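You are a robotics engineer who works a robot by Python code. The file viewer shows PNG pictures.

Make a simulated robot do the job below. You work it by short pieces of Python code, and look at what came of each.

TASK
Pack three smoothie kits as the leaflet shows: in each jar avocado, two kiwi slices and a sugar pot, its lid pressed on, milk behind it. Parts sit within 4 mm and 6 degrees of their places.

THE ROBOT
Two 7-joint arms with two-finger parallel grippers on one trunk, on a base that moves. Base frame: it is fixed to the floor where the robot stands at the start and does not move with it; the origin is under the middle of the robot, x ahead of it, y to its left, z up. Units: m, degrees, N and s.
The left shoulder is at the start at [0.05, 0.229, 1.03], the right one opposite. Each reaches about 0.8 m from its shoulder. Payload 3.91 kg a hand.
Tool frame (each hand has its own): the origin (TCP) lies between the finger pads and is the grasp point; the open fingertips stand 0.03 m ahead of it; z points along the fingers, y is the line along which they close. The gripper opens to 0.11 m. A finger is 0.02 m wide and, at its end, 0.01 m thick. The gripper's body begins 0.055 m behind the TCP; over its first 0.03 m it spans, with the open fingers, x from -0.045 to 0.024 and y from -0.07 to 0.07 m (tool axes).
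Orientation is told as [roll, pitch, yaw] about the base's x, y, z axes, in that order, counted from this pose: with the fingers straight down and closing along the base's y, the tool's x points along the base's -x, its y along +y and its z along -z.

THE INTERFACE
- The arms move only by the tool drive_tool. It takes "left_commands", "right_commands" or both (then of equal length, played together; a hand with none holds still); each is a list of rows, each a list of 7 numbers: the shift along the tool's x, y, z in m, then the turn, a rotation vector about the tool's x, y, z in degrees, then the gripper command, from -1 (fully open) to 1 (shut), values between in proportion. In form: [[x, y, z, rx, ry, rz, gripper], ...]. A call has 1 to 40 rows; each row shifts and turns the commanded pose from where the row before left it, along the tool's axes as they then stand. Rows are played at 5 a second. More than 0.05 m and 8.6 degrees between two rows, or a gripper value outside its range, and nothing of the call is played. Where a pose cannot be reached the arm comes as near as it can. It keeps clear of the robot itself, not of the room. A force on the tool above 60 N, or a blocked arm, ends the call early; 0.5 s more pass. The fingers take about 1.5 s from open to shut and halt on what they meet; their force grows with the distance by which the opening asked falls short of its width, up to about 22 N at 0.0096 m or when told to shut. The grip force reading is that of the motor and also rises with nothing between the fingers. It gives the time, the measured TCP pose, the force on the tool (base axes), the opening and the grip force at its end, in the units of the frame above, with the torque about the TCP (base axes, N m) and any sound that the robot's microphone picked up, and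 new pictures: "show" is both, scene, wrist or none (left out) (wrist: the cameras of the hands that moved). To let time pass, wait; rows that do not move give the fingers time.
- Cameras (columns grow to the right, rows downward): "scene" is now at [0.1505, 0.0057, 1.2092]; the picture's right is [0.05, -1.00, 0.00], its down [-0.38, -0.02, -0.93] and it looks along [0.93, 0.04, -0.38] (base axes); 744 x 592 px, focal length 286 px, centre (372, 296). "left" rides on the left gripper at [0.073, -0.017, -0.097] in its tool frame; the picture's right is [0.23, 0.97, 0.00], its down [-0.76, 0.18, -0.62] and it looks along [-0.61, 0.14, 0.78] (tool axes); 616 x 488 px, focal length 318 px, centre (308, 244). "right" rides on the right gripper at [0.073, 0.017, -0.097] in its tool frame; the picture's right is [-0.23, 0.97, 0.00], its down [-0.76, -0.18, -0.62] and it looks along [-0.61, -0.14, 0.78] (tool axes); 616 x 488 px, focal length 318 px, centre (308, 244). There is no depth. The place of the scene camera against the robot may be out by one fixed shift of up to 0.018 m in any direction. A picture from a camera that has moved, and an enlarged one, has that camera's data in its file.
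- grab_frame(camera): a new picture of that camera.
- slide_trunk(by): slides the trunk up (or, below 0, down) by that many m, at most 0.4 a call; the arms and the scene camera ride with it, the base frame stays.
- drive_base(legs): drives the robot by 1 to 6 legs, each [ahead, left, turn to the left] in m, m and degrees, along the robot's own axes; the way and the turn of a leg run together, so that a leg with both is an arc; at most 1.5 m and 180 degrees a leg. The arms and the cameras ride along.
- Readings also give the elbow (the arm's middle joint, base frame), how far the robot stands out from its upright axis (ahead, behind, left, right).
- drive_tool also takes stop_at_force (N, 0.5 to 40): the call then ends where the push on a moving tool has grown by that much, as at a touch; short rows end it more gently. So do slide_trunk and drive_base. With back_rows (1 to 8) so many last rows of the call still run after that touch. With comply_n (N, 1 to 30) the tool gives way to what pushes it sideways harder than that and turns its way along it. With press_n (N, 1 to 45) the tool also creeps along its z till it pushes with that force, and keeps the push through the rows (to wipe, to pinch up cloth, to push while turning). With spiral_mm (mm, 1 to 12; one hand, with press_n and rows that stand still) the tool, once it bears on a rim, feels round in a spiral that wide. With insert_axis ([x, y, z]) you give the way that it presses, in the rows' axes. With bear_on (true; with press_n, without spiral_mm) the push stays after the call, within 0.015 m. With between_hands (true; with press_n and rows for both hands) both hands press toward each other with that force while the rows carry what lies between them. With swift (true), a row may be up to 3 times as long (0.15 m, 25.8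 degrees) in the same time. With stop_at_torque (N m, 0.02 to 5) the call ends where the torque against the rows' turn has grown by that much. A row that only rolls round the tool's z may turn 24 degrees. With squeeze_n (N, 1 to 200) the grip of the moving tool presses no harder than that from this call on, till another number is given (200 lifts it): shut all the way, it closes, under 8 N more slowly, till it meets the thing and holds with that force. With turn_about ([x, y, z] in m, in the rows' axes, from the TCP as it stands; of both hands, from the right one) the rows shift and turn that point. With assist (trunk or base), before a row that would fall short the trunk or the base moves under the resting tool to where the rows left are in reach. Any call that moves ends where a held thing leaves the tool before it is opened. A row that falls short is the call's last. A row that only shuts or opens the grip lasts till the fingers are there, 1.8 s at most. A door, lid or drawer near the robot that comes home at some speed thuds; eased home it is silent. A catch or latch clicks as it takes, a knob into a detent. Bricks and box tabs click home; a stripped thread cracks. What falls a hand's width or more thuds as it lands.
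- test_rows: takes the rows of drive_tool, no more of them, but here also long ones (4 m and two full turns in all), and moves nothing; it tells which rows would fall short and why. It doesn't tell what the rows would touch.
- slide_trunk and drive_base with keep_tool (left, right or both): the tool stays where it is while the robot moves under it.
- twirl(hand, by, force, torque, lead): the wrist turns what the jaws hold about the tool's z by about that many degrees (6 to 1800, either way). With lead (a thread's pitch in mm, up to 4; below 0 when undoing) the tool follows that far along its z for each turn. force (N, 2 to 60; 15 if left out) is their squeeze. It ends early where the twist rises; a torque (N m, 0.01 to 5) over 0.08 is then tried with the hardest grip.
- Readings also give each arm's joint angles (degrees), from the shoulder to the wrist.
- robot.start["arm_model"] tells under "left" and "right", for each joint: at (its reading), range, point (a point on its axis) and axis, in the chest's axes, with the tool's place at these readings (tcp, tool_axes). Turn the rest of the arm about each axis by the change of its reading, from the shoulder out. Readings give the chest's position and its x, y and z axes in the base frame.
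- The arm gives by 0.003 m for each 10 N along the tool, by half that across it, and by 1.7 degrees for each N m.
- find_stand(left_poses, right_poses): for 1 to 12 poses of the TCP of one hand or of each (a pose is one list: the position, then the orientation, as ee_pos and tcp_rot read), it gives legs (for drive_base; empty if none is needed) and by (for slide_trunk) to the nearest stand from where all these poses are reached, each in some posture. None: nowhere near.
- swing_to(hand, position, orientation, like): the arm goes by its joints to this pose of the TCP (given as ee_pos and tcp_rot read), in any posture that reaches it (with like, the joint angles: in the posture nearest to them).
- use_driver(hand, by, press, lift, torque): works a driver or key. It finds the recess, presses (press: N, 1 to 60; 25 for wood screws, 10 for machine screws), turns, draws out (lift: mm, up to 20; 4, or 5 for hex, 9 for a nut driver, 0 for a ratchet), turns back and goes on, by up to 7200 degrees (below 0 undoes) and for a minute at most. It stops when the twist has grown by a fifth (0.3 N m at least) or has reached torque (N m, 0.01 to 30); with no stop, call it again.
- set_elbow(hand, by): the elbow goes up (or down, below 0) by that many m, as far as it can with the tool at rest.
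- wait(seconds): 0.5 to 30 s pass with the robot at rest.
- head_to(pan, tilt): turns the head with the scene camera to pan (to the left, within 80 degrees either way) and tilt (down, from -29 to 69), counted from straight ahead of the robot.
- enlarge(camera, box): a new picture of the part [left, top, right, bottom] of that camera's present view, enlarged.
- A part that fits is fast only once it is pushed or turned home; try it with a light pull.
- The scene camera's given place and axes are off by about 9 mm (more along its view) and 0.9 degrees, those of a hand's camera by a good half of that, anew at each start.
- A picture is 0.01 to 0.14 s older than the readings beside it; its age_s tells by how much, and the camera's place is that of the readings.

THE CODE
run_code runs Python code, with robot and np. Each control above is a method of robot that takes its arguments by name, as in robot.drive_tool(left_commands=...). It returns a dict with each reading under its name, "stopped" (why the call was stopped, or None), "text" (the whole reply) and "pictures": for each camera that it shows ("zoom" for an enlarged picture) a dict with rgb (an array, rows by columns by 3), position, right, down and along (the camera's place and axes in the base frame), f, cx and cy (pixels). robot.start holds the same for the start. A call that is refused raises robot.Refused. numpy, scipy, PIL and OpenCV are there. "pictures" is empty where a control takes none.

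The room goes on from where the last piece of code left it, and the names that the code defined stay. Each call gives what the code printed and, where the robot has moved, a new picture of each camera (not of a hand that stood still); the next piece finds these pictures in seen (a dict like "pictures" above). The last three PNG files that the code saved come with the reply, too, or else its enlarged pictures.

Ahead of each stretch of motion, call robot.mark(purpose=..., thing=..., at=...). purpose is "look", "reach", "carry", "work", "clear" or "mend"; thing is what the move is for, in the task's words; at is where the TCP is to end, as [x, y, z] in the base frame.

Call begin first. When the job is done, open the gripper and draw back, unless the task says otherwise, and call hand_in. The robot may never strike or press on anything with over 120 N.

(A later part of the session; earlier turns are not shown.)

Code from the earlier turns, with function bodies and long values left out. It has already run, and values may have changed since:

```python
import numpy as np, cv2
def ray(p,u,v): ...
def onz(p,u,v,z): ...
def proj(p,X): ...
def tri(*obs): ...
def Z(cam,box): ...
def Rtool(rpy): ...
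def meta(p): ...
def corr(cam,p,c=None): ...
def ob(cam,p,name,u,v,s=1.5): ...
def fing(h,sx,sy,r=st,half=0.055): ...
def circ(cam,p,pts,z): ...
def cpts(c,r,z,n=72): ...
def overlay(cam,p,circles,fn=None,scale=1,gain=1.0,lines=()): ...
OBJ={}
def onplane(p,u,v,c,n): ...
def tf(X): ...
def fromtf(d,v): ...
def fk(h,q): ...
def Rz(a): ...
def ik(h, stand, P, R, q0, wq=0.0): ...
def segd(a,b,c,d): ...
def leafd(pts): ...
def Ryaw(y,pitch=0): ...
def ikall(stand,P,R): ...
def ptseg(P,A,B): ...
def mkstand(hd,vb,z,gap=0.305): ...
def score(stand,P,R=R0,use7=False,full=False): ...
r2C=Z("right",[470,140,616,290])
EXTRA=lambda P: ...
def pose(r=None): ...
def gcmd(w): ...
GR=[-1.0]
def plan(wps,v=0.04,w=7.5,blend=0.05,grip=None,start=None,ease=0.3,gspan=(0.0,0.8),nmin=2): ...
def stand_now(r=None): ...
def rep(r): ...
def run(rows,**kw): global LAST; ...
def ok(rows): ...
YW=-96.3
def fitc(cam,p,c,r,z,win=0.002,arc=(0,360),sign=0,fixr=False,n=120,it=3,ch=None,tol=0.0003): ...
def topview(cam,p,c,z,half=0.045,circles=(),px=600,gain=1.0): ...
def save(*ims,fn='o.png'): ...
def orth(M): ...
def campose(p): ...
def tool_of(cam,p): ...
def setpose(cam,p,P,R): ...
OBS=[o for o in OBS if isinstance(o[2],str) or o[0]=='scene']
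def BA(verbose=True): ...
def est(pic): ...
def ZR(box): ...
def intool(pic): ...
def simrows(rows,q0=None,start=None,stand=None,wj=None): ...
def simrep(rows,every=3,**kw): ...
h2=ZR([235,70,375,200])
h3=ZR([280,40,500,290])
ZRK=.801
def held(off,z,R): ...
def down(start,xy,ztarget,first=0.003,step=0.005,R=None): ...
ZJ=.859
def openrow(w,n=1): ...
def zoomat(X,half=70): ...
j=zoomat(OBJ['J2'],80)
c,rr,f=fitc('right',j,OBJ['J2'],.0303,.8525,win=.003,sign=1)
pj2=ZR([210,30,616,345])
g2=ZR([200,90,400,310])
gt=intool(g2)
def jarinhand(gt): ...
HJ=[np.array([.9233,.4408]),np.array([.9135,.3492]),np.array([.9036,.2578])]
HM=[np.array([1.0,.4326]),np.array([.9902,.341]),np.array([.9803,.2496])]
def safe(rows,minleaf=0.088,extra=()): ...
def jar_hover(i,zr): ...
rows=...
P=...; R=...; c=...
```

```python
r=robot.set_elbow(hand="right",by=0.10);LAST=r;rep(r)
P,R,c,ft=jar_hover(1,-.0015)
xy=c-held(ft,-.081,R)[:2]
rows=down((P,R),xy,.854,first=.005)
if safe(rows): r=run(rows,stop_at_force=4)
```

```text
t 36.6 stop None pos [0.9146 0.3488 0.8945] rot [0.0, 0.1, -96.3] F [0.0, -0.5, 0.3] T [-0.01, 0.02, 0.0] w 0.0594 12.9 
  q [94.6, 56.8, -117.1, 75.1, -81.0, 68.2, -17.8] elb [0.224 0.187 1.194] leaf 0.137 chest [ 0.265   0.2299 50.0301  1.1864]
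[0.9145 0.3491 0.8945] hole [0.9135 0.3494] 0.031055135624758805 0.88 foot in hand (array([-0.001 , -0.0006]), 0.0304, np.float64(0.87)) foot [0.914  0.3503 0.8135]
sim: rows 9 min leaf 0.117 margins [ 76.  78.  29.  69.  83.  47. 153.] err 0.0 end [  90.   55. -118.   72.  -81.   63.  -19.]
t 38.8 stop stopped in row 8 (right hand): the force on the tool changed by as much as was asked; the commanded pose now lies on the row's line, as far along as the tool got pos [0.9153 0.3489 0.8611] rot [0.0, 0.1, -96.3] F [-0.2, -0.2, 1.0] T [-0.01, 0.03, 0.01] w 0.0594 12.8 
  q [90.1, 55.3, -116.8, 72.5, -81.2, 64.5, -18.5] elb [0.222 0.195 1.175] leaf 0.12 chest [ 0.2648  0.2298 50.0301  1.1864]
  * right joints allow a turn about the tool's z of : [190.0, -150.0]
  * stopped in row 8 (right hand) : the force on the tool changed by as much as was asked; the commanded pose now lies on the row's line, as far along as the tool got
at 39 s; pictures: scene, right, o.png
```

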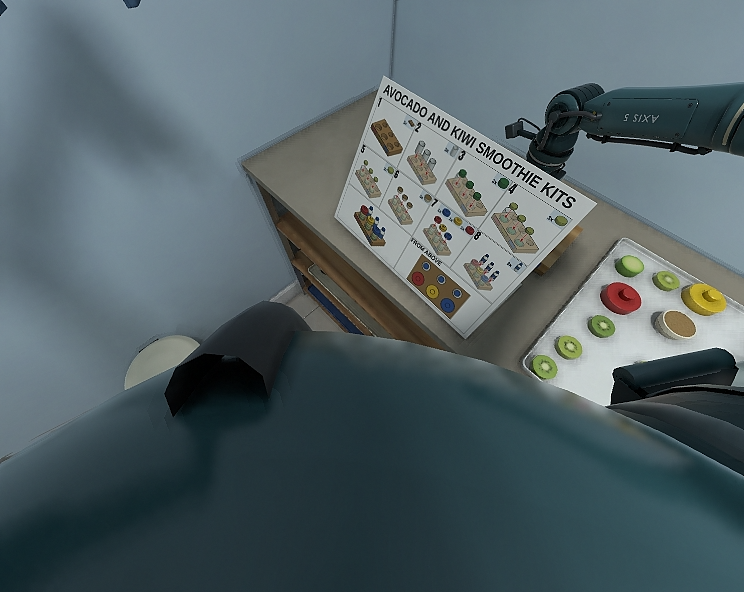

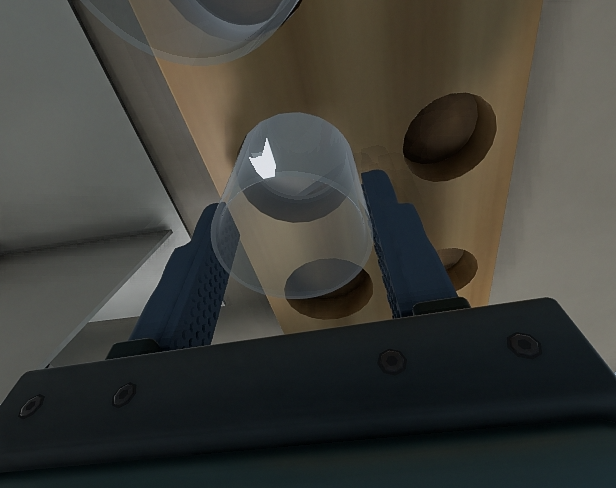

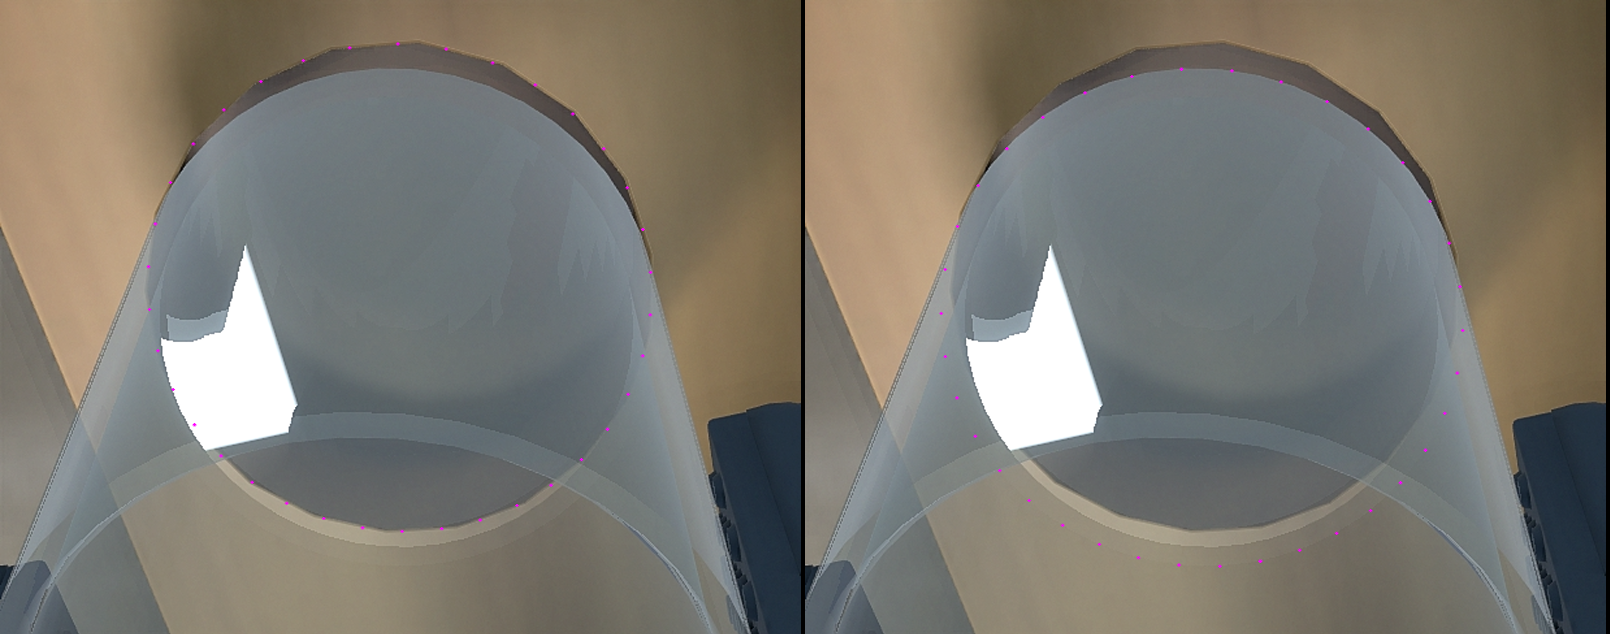

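```python
def now():
    p_=robot.grab_frame(camera="right")['pictures']['right'];return est(p_)
def leave(w,wps,grip,blend=.03,**kw):
    """open to w, then go along wps"""
    g=GR[0];GR[0]=gcmd(w);rows=openrow(w)+plan(wps,blend=blend,start=now(),grip=gcmd(grip),gspan=(.35,.9),**kw);GR[0]=g;return rows
P,R=now()
rows=leave(.078,[([P[0],P[1],.92],Ryaw(YW)),([*OBJ['J3'][:2],.91],None)],.082)
robot.mark(purpose="reach",thing="jar",at=[*OBJ['J3'][:2],.853])
if safe(rows,extra=[[0,0,.03,0,0,0,0]]*2):
    r=run(rows)
    j=zoomat(OBJ['J3'],80);P,R=est(j);pj3=ZR([150,0,616,345])
    c,rr,f=fitc('right',j,OBJ['J3'],.0303,.8525,win=.004,sign=1);print(P,c,rr,f)
    save(overlay('right',j,[(c,rr,.8525)],scale=1.3,gain=1.3))
```

```text
sim: rows 19 min leaf 0.12 margins [62. 22. 27. 46. 67. 33. 93.] err 0.0 end [ 108.  123. -120.   74.  -96.   73.  -79.]
t 43.0 stop None pos [ 0.8722 -0.163   0.9106] rot [0.0, 0.0, -96.5] F [-0.1, 0.6, -0.6] T [-0.02, 0.03, 0.02] w 0.0814 0.1 
  q [101.1, 124.9, -107.1, 79.2, -94.9, 80.9, -77.8] elb [ 0.048 -0.106  1.149] leaf 0.345 chest [ 0.266   0.229  50.0301  1.1858]
  * right joints allow a turn about the tool's z of : [250.0, -90.0]
[ 0.8717 -0.1629  0.9106] [ 0.8692 -0.164 ] 0.030503350550012846 0.71
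at 43 s; pictures: scene, right, o.png
```

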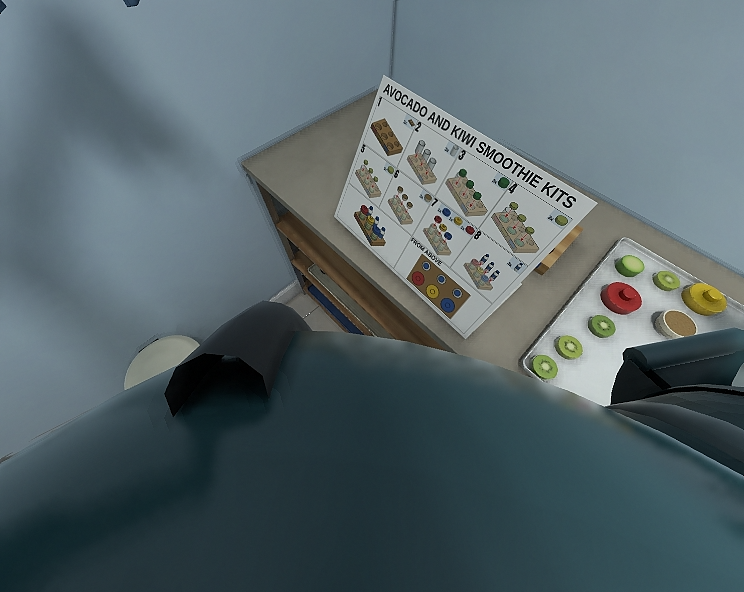

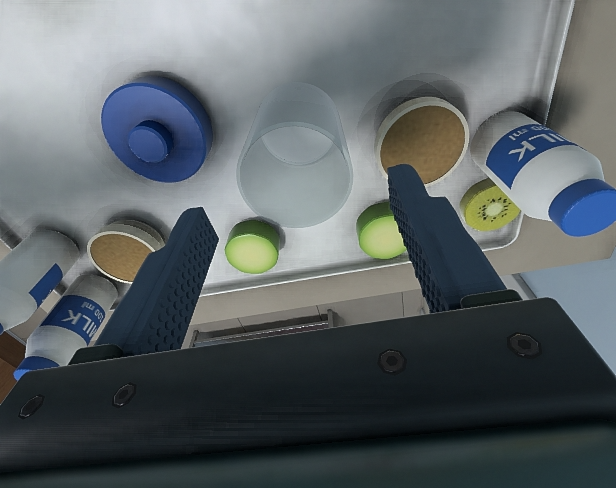

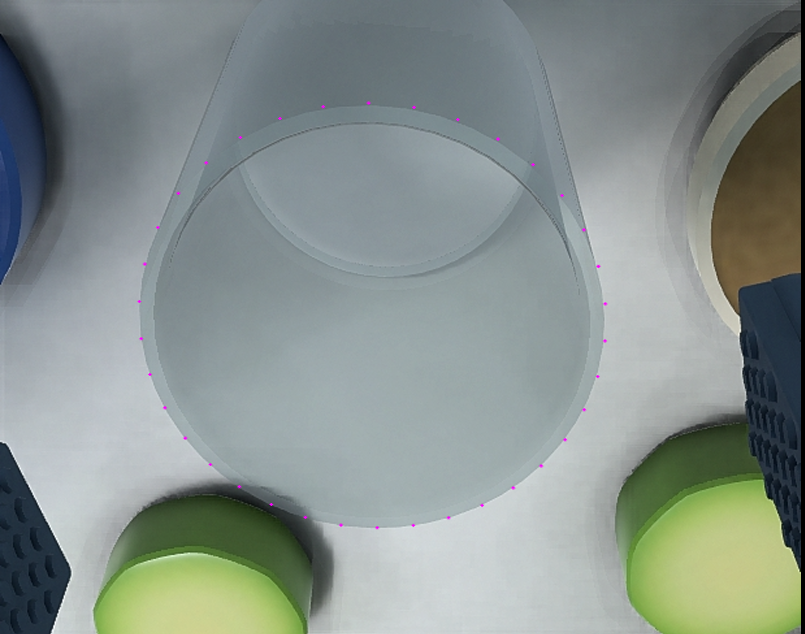

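```python
corner=ZR([350,80,616,290]);cornerL=ZR([0,200,220,390])
rows=plan([([c[0]+.0008,c[1]+.0005,.8525],Ryaw(YW))],v=.02,grip=gcmd(.076),start=(P,R))+[[0,0,0,0,0,0,1.0]]
r=run(rows)
g2=ZR([200,90,400,310]);gt=intool(g2);P,R=est(g2);jarinhand(gt)
zr=0.853-P[2]
rows=plan([([P[0],P[1]+.005,.915],Ryaw(YW)),([*HJ[2],.912],None),([*HJ[2],.892],None)],blend=.03,start=(P,R))
robot.mark(purpose="carry",thing="jar",at=[*HJ[2],.86])
if abs(r['right_grip_width']-.0594)<.001 and safe(rows):
    r=run(rows);P,R,c,ft=jar_hover(2,zr)
save(corner['rgb'],cornerL['rgb'],fn='o2.png')
```

```text
t 45.3 stop None pos [ 0.8709 -0.1634  0.852 ] rot [0.0, -0.1, -96.1] F [-0.2, -0.2, -0.1] T [0.03, -0.03, -0.03] w 0.0597 12.9 
  q [106.6, 123.4, -119.4, 74.5, -94.9, 72.9, -79.6] elb [ 0.056 -0.102  1.134] leaf 0.346 chest [ 0.2661  0.2283 50.0301  1.1872]
  * right joints allow a turn about the tool's z of : [250.0, -90.0]
rim (-0.0015, array([ 0.0011, -0.0011]), np.float64(0.031019340385210408), np.float64(0.88))
rim (0, array([-0.0001, -0.0007]), np.float64(0.03052275580576551), np.float64(0.88))
rim (0.0015, array([-0.0013, -0.0004]), np.float64(0.03002470849639864), np.float64(0.88))
sim: rows 15 min leaf 0.14 margins [64. 22. 26. 45. 67. 34. 93.] err 0.0 end [  99.   73. -121.   89.  -87.   68.  -19.]
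t 48.7 stop None pos [0.9012 0.2588 0.891 ] rot [-0.1, -0.1, -96.1] F [0.3, -1.0, -0.8] T [0.04, -0.02, -0.04] w 0.0597 12.9 
  q [97.2, 73.2, -118.4, 89.2, -87.4, 68.7, -18.8] elb [0.216 0.099 1.191] leaf 0.138 chest [ 0.2662  0.2281 50.0301  1.1869]
  * right joints allow a turn about the tool's z of : [190.0, -150.0]
[0.901  0.259  0.8915] hole [0.9037 0.2585] 0.030834243753229882 0.98 foot in hand (array([-0.0005, -0.0006]), 0.0304, np.float64(0.85)) foot [0.9003 0.2595 0.8127]
at 49 s; pictures: scene, right, o.png, o2.png
```

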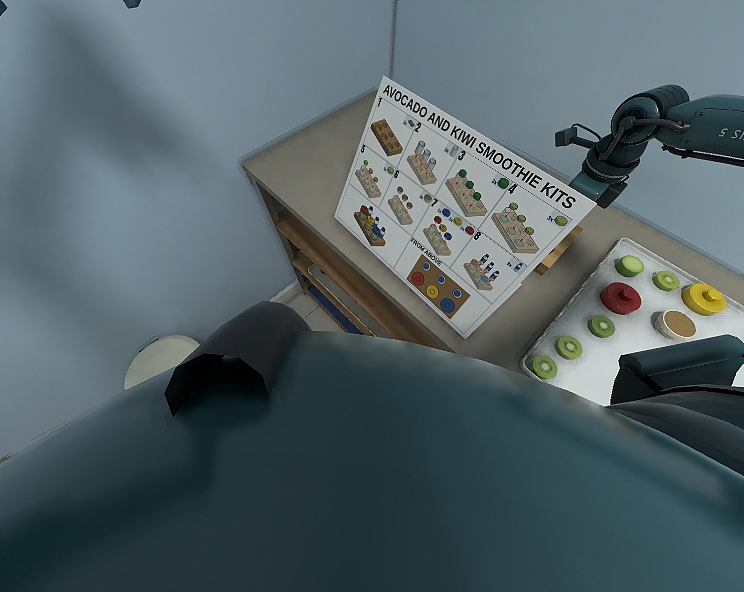

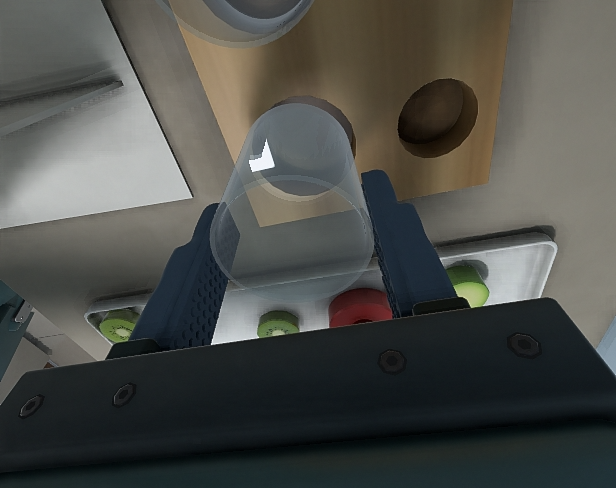

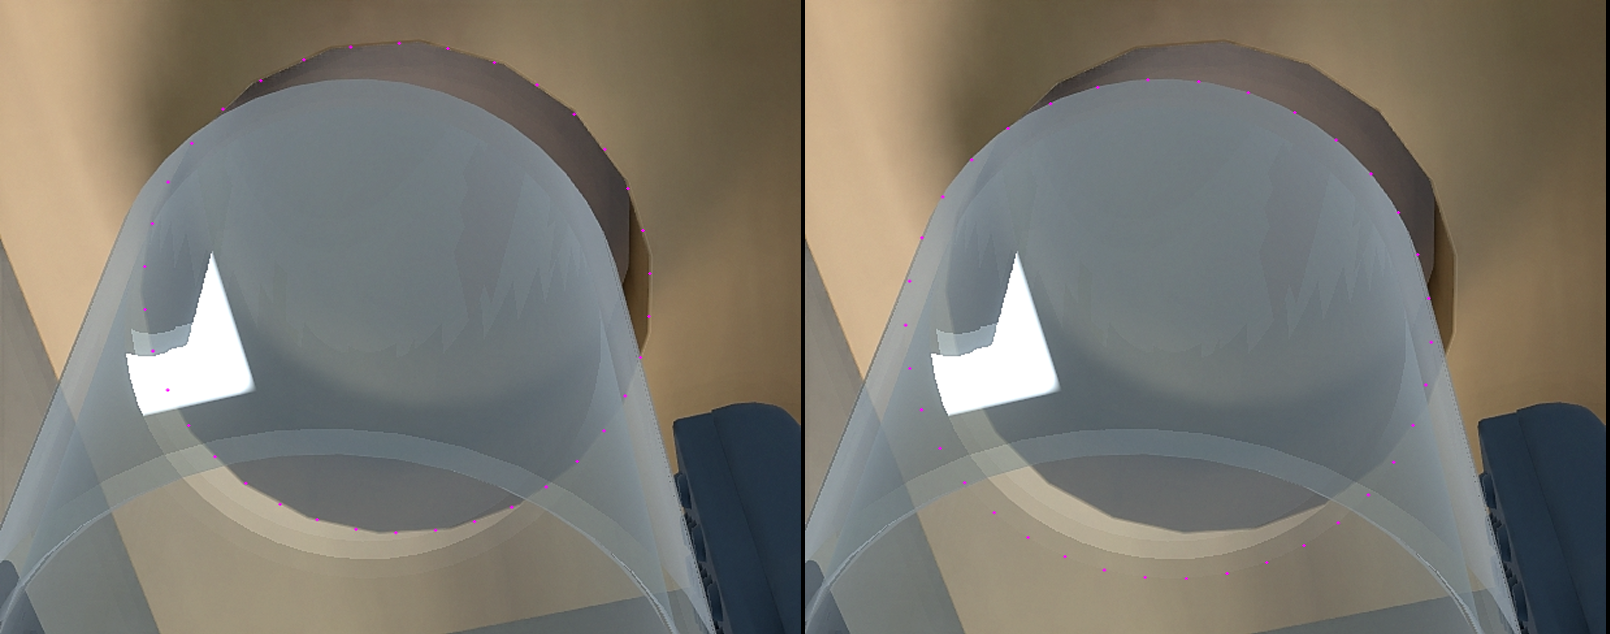

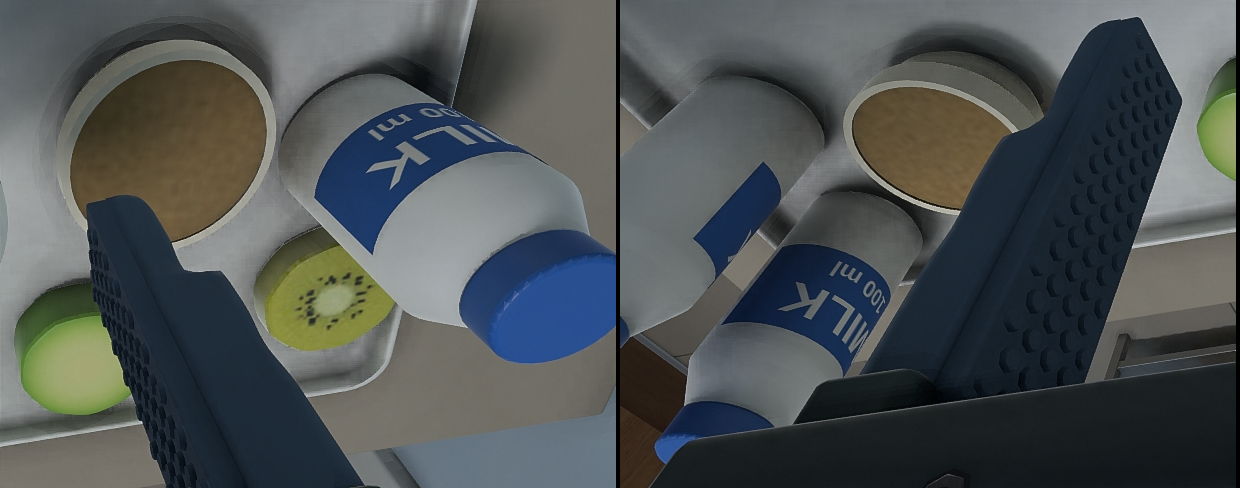

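```python
xy=c-held(ft,zr-.0795,R)[:2]
r=run(down((P,R),xy,.852,first=.003),stop_at_force=4)
if pose()[0][2]<.863:
    P,R=now()
    rows=leave(.078,[([P[0],P[1],.915],Ryaw(YW)),([OBJ['a3'][0]-.01,OBJ['a3'][1]+.04,.915],None),([*OBJ['a3'][:2],.855],None)],.068)
    robot.mark(purpose="reach",thing="avocado",at=[*OBJ['a3'][:2],.817])
    if safe(rows,extra=[[0,0,.02,0,0,0,0]]*2):
        r=run(rows)
        j=zoomat(OBJ['a3'],60);P,R=est(j)
        c,rr,f=fitc('right',j,OBJ['a3'],.0222,.7945,win=.004,tol=.0006);print(P,c,rr,f)
        save(overlay('right',j,[(c,rr,.7945)],scale=1.3),topview('right',j,c,.7945,half=.032,circles=[(c,.0225)]))
```

```text
t 51.0 stop stopped in row 9 (right hand): the force on the tool changed by as much as was asked; the commanded pose now lies on the row's line, as far along as the tool got pos [0.9047 0.2574 0.8585] rot [0.1, 0.0, -96.1] F [1.1, 0.6, 0.3] T [0.03, 0.0, 0.02] w 0.0597 12.8 
  q [92.4, 71.2, -118.8, 85.9, -87.1, 63.7, -20.0] elb [0.217 0.107 1.183] leaf 0.129 chest [ 0.266   0.2283 50.0345  1.1868]
  * right joints allow a turn about the tool's z of : [190.0, -150.0]
  * stopped in row 9 (right hand) : the force on the tool changed by as much as was asked; the commanded pose now lies on the row's line, as far along as the tool got
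sim: rows 12 min leaf 0.129 margins [ 70.  62.  23.  55.  76.  41. 114.] err 0.0 end [  84.   79. -124.   60.  -69.   56.  -58.]
t 53.9 stop None pos [0.989  0.0772 0.8539] rot [-0.1, 0.0, -96.4] F [-0.9, -0.7, 0.3] T [0.02, -0.01, -0.01] w 0.0675 0.0 
  q [86.9, 83.2, -116.2, 64.9, -76.9, 63.5, -54.9] elb [0.198 0.047 1.177] leaf 0.258 chest [ 0.2662  0.2283 50.0301  1.1869]
  * right joints allow a turn about the tool's z of : [220.0, -110.0]
[0.9887 0.0773 0.8544] [0.9901 0.0782] 0.0227682887436254 1.0
at 54 s; pictures: scene, right, o.png
```

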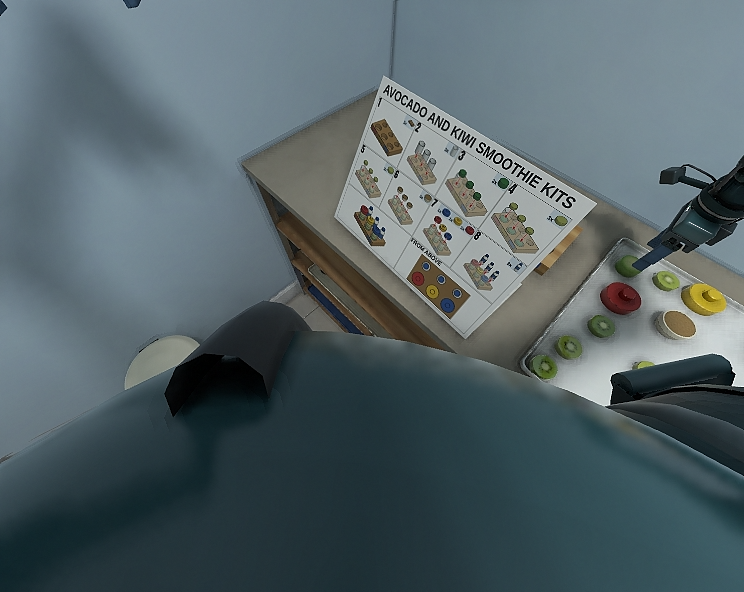

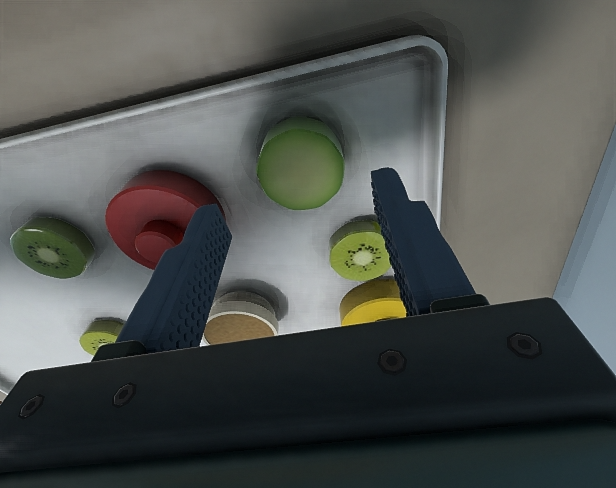

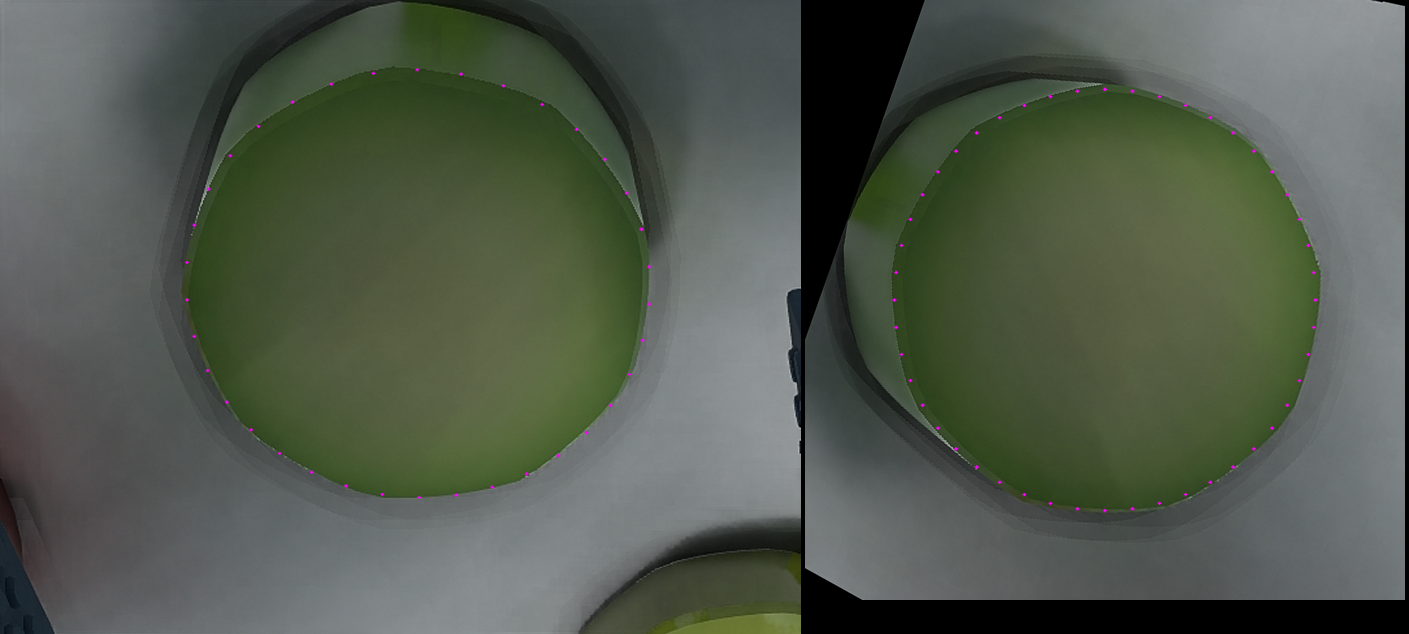

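```python
cur1=ZR([0,160,240,350]);cur2=ZR([240,100,440,300])
def addc(pic,name,c0,r,z,win=.003,tol=.0006,s=1.5,**kw):
    c,rr,f=fitc('right',pic,c0,r,z,win=win,tol=tol,**kw);uv=proj(corr('right',pic),[*c,z]);print(name,c,round(rr,4),f)
    if f>.55: ob('right',pic,name,uv[0],uv[1],s)
    return c,rr,z
ims=[]
ims.append(overlay('right',cur2,[addc(cur2,'a3',OBJ['a3'],.0225,.7945)]))
ims.append(overlay('right',pj2,[addc(pj2,'p3',OBJ['p3'],.030,.798,sign=-1),addc(pj2,'m1',OBJ['m1'],.014,.872),addc(pj2,'bluk',OBJ['blu'],.0118,.805,win=.002)]))
ims.append(overlay('right',pj3,[addc(pj3,'a1',OBJ['a1'],.0225,.7945)]))
ims.append(overlay('right',corner,[addc(corner,'p2',OBJ['p2'],.030,.798,sign=-1)]))
ob('right',corner,'k6',336,299,2)
for pic,l in((h2,[('HM',HJ[0],.031)]),(h3,[('HT',HJ[1],.031),('MM',HM[0],.022)]),(r2C,[('HT',HJ[1]-[.004,.003],.031),('MM',HM[0]-[.004,.003],.022)])):
    for n,c0,r_ in l:
        if n!='HM': addc(pic,n,c0,r_,ZRK if pic is not r2C else .8035,ch=[1,0,0],sign=1)
save(*ims[:2]);save(*ims[2:],fn='o2.png');save(cur1['rgb'],cur2['rgb'],fn='o3.png')
```

```text
a3 [0.9901 0.0782] 0.0228 0.98
p3 [ 0.695  -0.2098] 0.03 1.0
m1 [ 0.6204 -0.1889] 0.0136 0.88
bluk [ 0.7797 -0.1304] 0.0118 0.93
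a1 [ 0.7958 -0.2456] 0.0224 0.9
p2 [ 0.9445 -0.1931] 0.03 0.72
HT [0.9133 0.3491] 0.031 1.0
MM [1.     0.4326] 0.022 1.0
HT [0.9093 0.3465] 0.0306 1.0
MM [0.9953 0.4292] 0.0218 0.98
at 54 s; pictures: o.png, o2.png, o3.png
```

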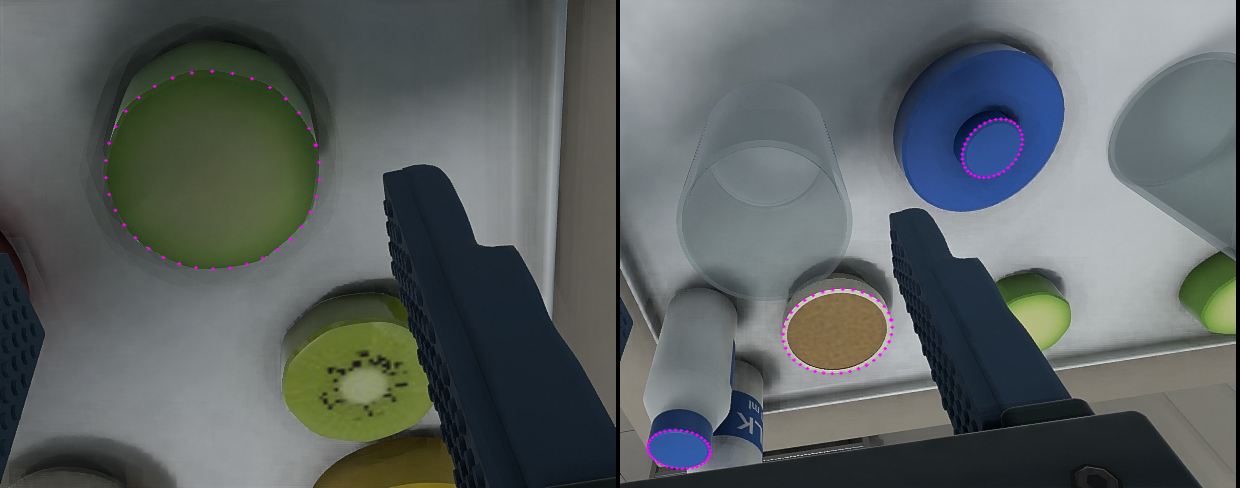

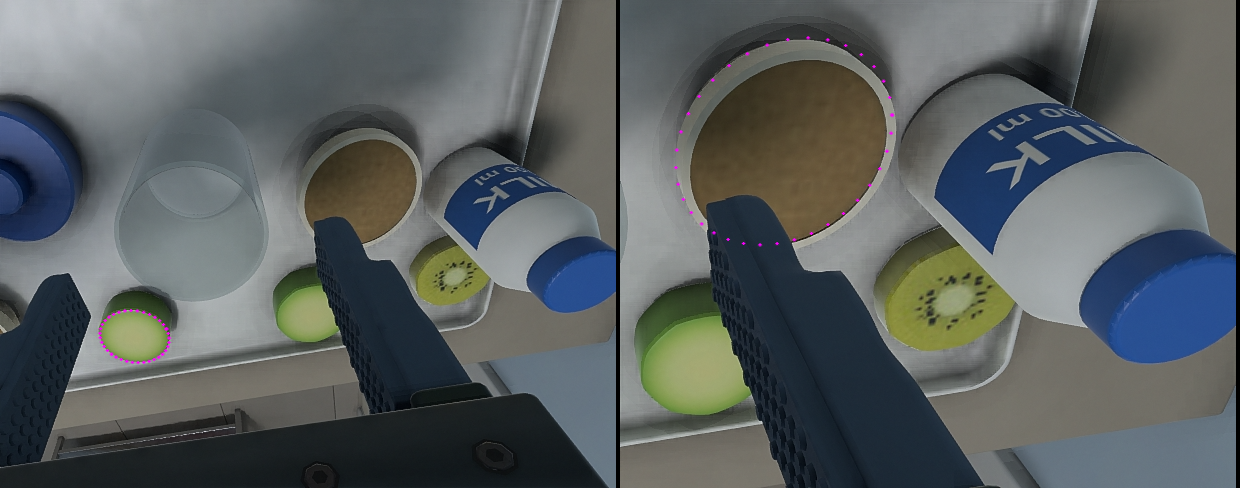

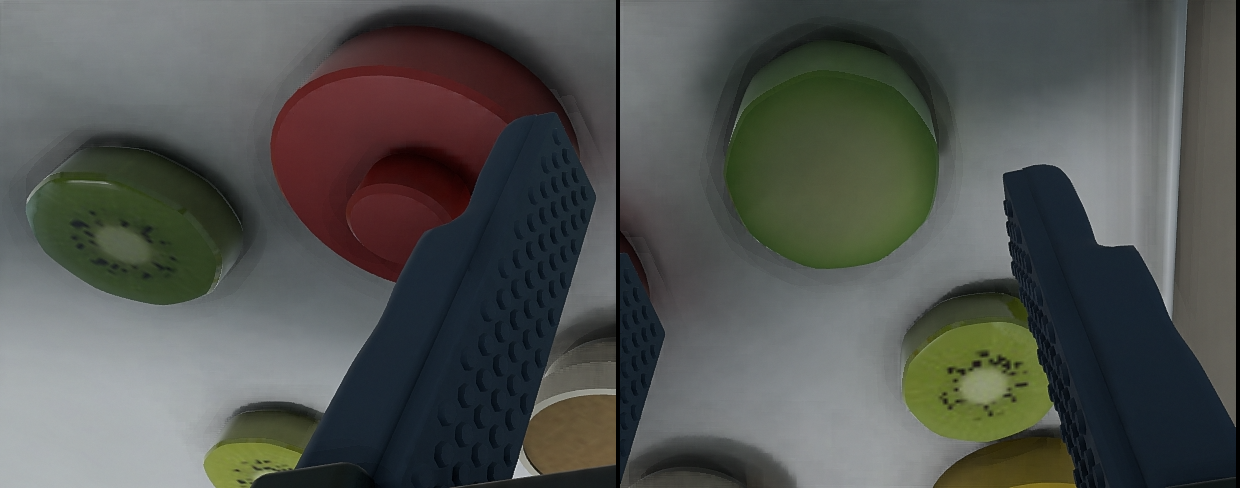

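```python
OBS=[o for o in OBS if not(o[2] is not None and isinstance(o[2],str) and o[2]=='p2' and np.allclose(o[1]['position'],corner['position']))]
ob('right',cur1,'k3',124,245,2);ob('right',cur2,'k5',985-620,386,2)
c_=fitc('right',corner,OBJ['p2'],.027,.798,win=.003,sign=1,ch=[0,0,1],tol=.0005);print(c_)
PT=BA()
```

```text
(array([ 0.9454, -0.1969]), np.float64(0.02756574431764509), np.float64(0.94))
scene [ 1.871  -1.7477 -7.5457] [-0.6123  0.6925  0.3496] [ 3.9563 -3.2064 11.1151]
left [ 5.3172 -1.6304  7.7016] [-0.0491  0.7434  0.0292] [-0.      0.0001  0.    ]
right [ 4.8825 -3.4003  1.6225] [-0.2261  0.0852  0.0477] [ 0.0001  0.0001 -0.    ]
sd right [0.2407 0.3943 0.837 ] [0.0976 0.0765 0.0634] nu [-0.3251  0.3038 -0.1503]
left [0.4571 0.1753 1.1592] [0.3 0.3 0.3] [-0.05  0.02  0.  ]
left [0.4578 0.1766 1.3188] [-0.5  0.3 -0.1] [0.04 0.02 0.03]
right [ 0.3035 -0.1601  1.3787] [0.8 0.8 0.1] [-0.09  0.06 -0.02]
right [ 0.3042 -0.1581  1.2194] [ 0.2 -0.2  0. ] [-0.01 -0.03 -0.02]
right [0.4853 0.3105 1.3794] [-0.1 -0.2  0.1] [ 0.03  0.02 -0.05]
right [ 0.7109 -0.0375  1.0081] [ 0.4  0.1 -0. ] [0.01 0.01 0.  ]
right [0.7242 0.0994 1.0367] [ 0.1 -0.   0. ] [-0.  0.  0.]
right [0.8341 0.1485 1.0236] [-0.6 -0.3 -0. ] [-0.02 -0.04  0.04]
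right [ 0.8964 -0.0922  1.0062] [ 0.1  0.5 -0.5] [ 0.03 -0.   -0.  ]
right [0.9447 0.5102 1.0034] [ 0.1 -0.1  0. ] [-0.  0.  0.]
right [1.0136 0.148  0.9504] [-0.1  0.1 -0. ] [ 0.01 -0.01  0.01]
scene [ 0.107  -0.0137  1.1365] [-0. -0. -0.] [-0.01  0.01  0.  ]
scene [ 0.1071 -0.0137  1.2965] [0.  0.  0.1] [ 0.01 -0.01  0.  ]
scene [0.1505 0.0057 1.2092] [ 0.  0. -0.] [-0.  0. -0.]
res right a3 [3.3406 0.6444]
fing [ 0.  0. -0.  1.  0. -2. -1. -0. -2. -0.  0. -2.  1.  1.  1. -1. -1. -1.  1.  1. -1.  1.]
{'HT': [0.9135, 0.3498, 0.802], 'MM': [0.9999, 0.4329, 0.8022], 'a1': [0.7963, -0.2441, 0.7939], 'a2': [0.9104, -0.2657, 0.7938], 'a3': [0.9898, 0.0777, 0.7935], 'bluk': [0.7804, -0.1305, 0.8049], 'k1': [0.6591, 0.1307, 0.7864], 'k2': [0.7257, 0.1093, 0.7865], 'k3': [0.8096, 0.0752, 0.7866], 'k4': [0.7707, -0.024, 0.7866], 'k5': [1.0067, 0.003, 0.7866], 'k6': [0.9968, -0.2716, 0.7865], 'leafb': [0.8055, 0.2399, 0.7716], 'm1': [0.621, -0.1886, 0.8722], 'm2': [0.6164, -0.2456, 0.8722], 'm3': [1.0059, -0.2202, 0.8721], 'p1': [0.8973, -0.0334, 0.7981], 'p2': [0.9473, -0.1954, 0.7981], 'p3': [0.6951, -0.2092, 0.798], 'rackBRt': [1.0038, 0.1981, 0.803], 'rackFRb': [0.8573, 0.2164, 0.7684], 'rackFRt': [0.8525, 0.2146, 0.803], 'redk': [0.8971, 0.0667, 0.8049], 'wedBL': [0.8624, 0.2929, 0.7805], 'wedBR': [0.8583, 0.2342, 0.779], 'yelk': [1.0056, -0.0682, 0.8045]}
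at 54 s; pictures: none, as the robot has not moved
```

```python
for n in OBJ:
    k={'red':'redk','blu':'bluk','yel':'yelk'}.get(n,n)
    if k in PT: OBJ[n]=PT[k].copy()
ZA=.7937;ZK=.7865
j=zoomat(OBJ['a3'],60);P,R=est(j)
c,rr,f=fitc('right',j,OBJ['a3'],.0227,ZA,win=.003,tol=.0006);print(c,rr,f)
rows=plan([([c[0]+.0005,c[1],ZA+.022],Ryaw(YW))],v=.015,grip=gcmd(.060),start=(P,R))+[[0,0,0,0,0,0,1.0]]
r=run(rows,squeeze_n=8)
def inhand(r0,z0,box=(200,110,400,270),win=.003,tol=.0006,**kw):
    g=ZR(box);gt=intool(g);c,rr,f=fitc('right',gt,[0,0],r0,z0,win=win,tol=tol,**kw);print('in hand',z0,c,round(rr,5),f)
    return g,gt,c,rr
P,R=now();g,gt,off,rr=inhand(.0227,ZA-P[2])
save(overlay('right',gt,[(off,rr,ZA-P[2])],scale=1.3))
```

```text
[0.99   0.0778] 0.02289150171923796 0.99
t 57.1 stop None pos [0.9911 0.0768 0.8176] rot [-0.2, -0.1, -96.4] F [0.1, 0.0, 0.0] T [0.01, 0.02, 0.02] w 0.0437 5.9 
  q [84.1, 78.4, -123.0, 59.6, -69.0, 56.6, -58.4] elb [0.205 0.069 1.166] leaf 0.247 chest [ 0.2661  0.2283 50.0301  1.1872]
  * right joints allow a turn about the tool's z of : [230.0, -110.0]
in hand -0.024675241251555957 [-0.0015 -0.0001] 0.02215 0.73
at 57 s; pictures: scene, right, o.png
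```

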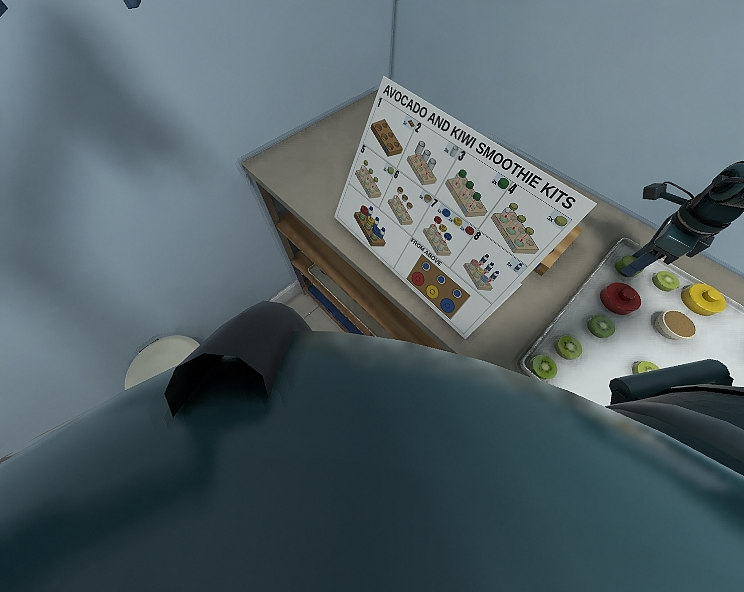

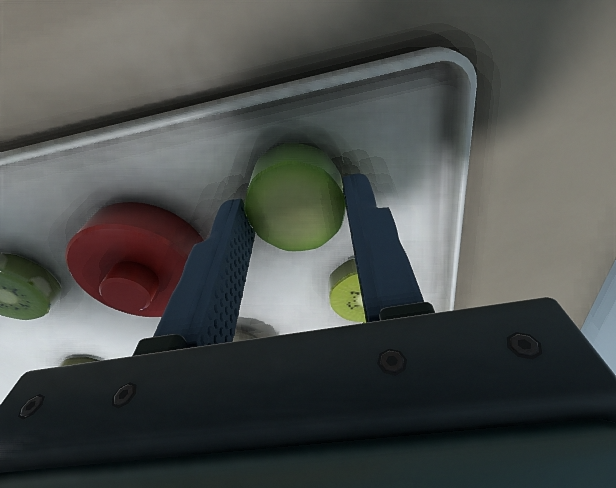

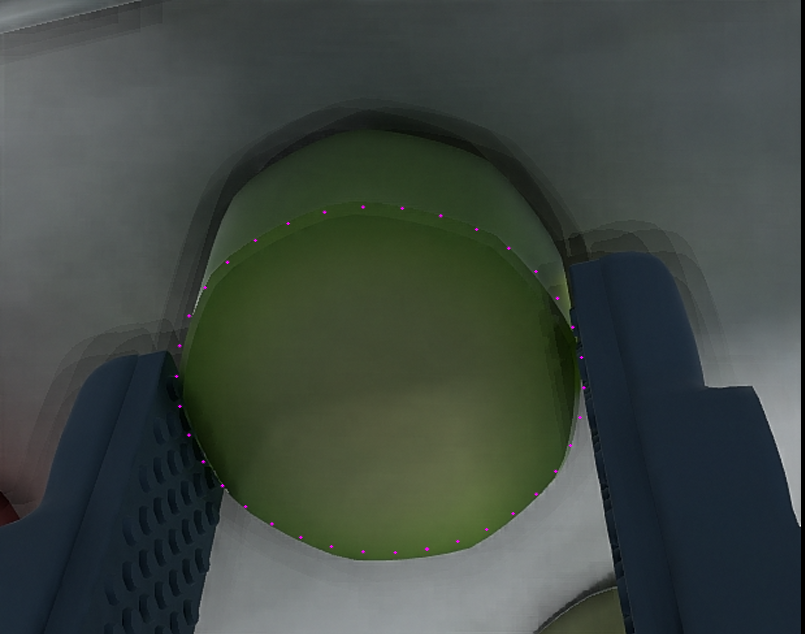

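```python
robot.mark(purpose="carry",thing="avocado",at=[*HJ[0],.892])
z_in=ZA-P[2]
r=run(plan([([P[0]-.004,P[1]+.008,.85],Ryaw(YW))],v=.015,start=(P,R)))
g,gt,off,rr=inhand(.0227,z_in,tol=.001)
save(overlay('right',gt,[(off,rr,z_in)],scale=1.3))
```

```text
t 58.5 stop None pos [0.9882 0.0851 0.8481] rot [0.1, -0.1, -96.2] F [0.2, 0.4, -0.2] T [0.02, 0.0, 0.01] w 0.0432 6.2 
  q [89.5, 81.7, -121.1, 64.9, -75.6, 61.6, -54.1] elb [0.2   0.054 1.175] leaf 0.25 chest [ 0.2662  0.2283 50.0301  1.1872]
  * right joints allow a turn about the tool's z of : [220.0, -110.0]
in hand -0.024675241251555957 [-0.001  -0.0001] 0.02228 0.98
at 58 s; pictures: scene, right, o.png
```

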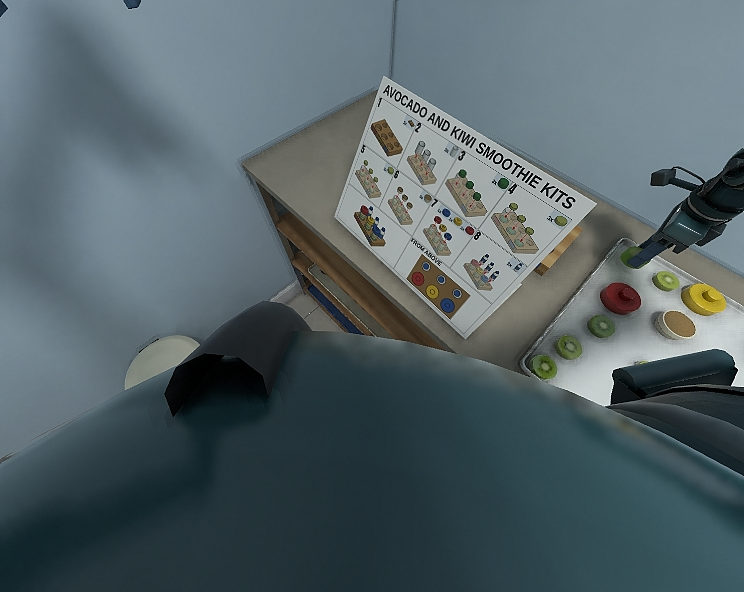

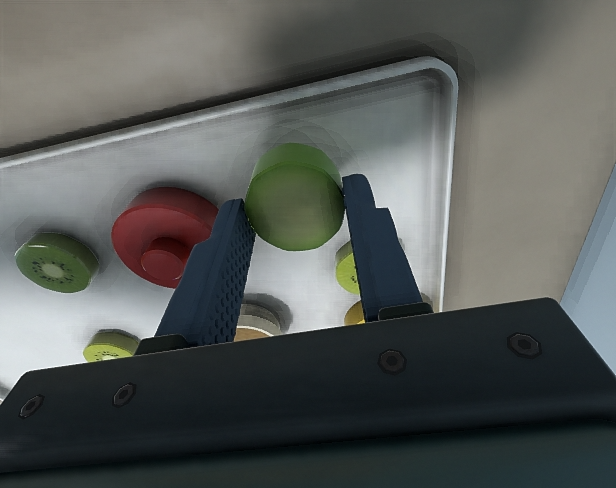

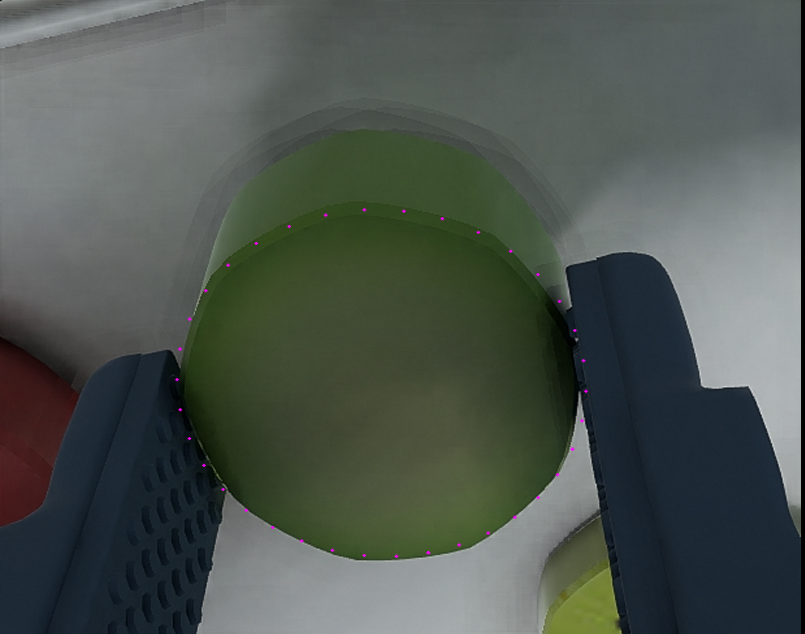

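```python
P,R=est(g)
rows=plan([([P[0]-.015,P[1]+.04,.925],Ryaw(YW)),([*HJ[0],.927],None),([*HJ[0],.915],None)],blend=.04,start=(P,R))
def rimfit(i,show=True,extra=()):
    h=zoomat([*HJ[i],ZJ],85);P,R=est(h)
    c,rr,f=fitc('right',h,HJ[i],.0303,ZJ,win=.0018,tol=.0003,fixr=True);print(P,'rim',c,rr,f)
    if show: save(overlay('right',h,[(c,rr,ZJ)]+list(extra),scale=1.4,gain=1.3),cv2.resize(np.clip(h['rgb']*1.4,0,255).astype(np.uint8),None,fx=1.4,fy=1.4,interpolation=cv2.INTER_CUBIC))
    return P,R,c,h
if safe(rows):
    r=run(rows,squeeze_n=6);P,R,c,h=rimfit(0)
    print(fitc('right',intool(h),[0,0],.0223,z_in,win=.003,tol=.001))
```

```text
sim: rows 13 min leaf 0.135 margins [ 70.  62.  26.  54.  79.  40. 119.] err 0.0 end [  92.   40. -112.   56.  -77.   73.  -20.]
t 61.4 stop None pos [0.9222 0.4406 0.917 ] rot [0.1, -0.1, -96.2] F [0.7, -0.9, 0.7] T [-0.01, -0.01, 0.02] w 0.0432 6.6 
  q [91.8, 40.5, -111.4, 56.3, -77.3, 74.1, -19.8] elb [0.204 0.276 1.186] leaf 0.134 chest [ 0.2656  0.2278 50.0301  1.1855]
  * right joints allow a turn about the tool's z of : [200.0, -150.0]
[0.9216 0.4407 0.917 ] rim [0.9236 0.4406] 0.0303 0.65
(array([-0.0008, -0.0003]), np.float64(0.022199052063944517), np.float64(0.98))
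at 61 s; pictures: scene, right, o.png
```

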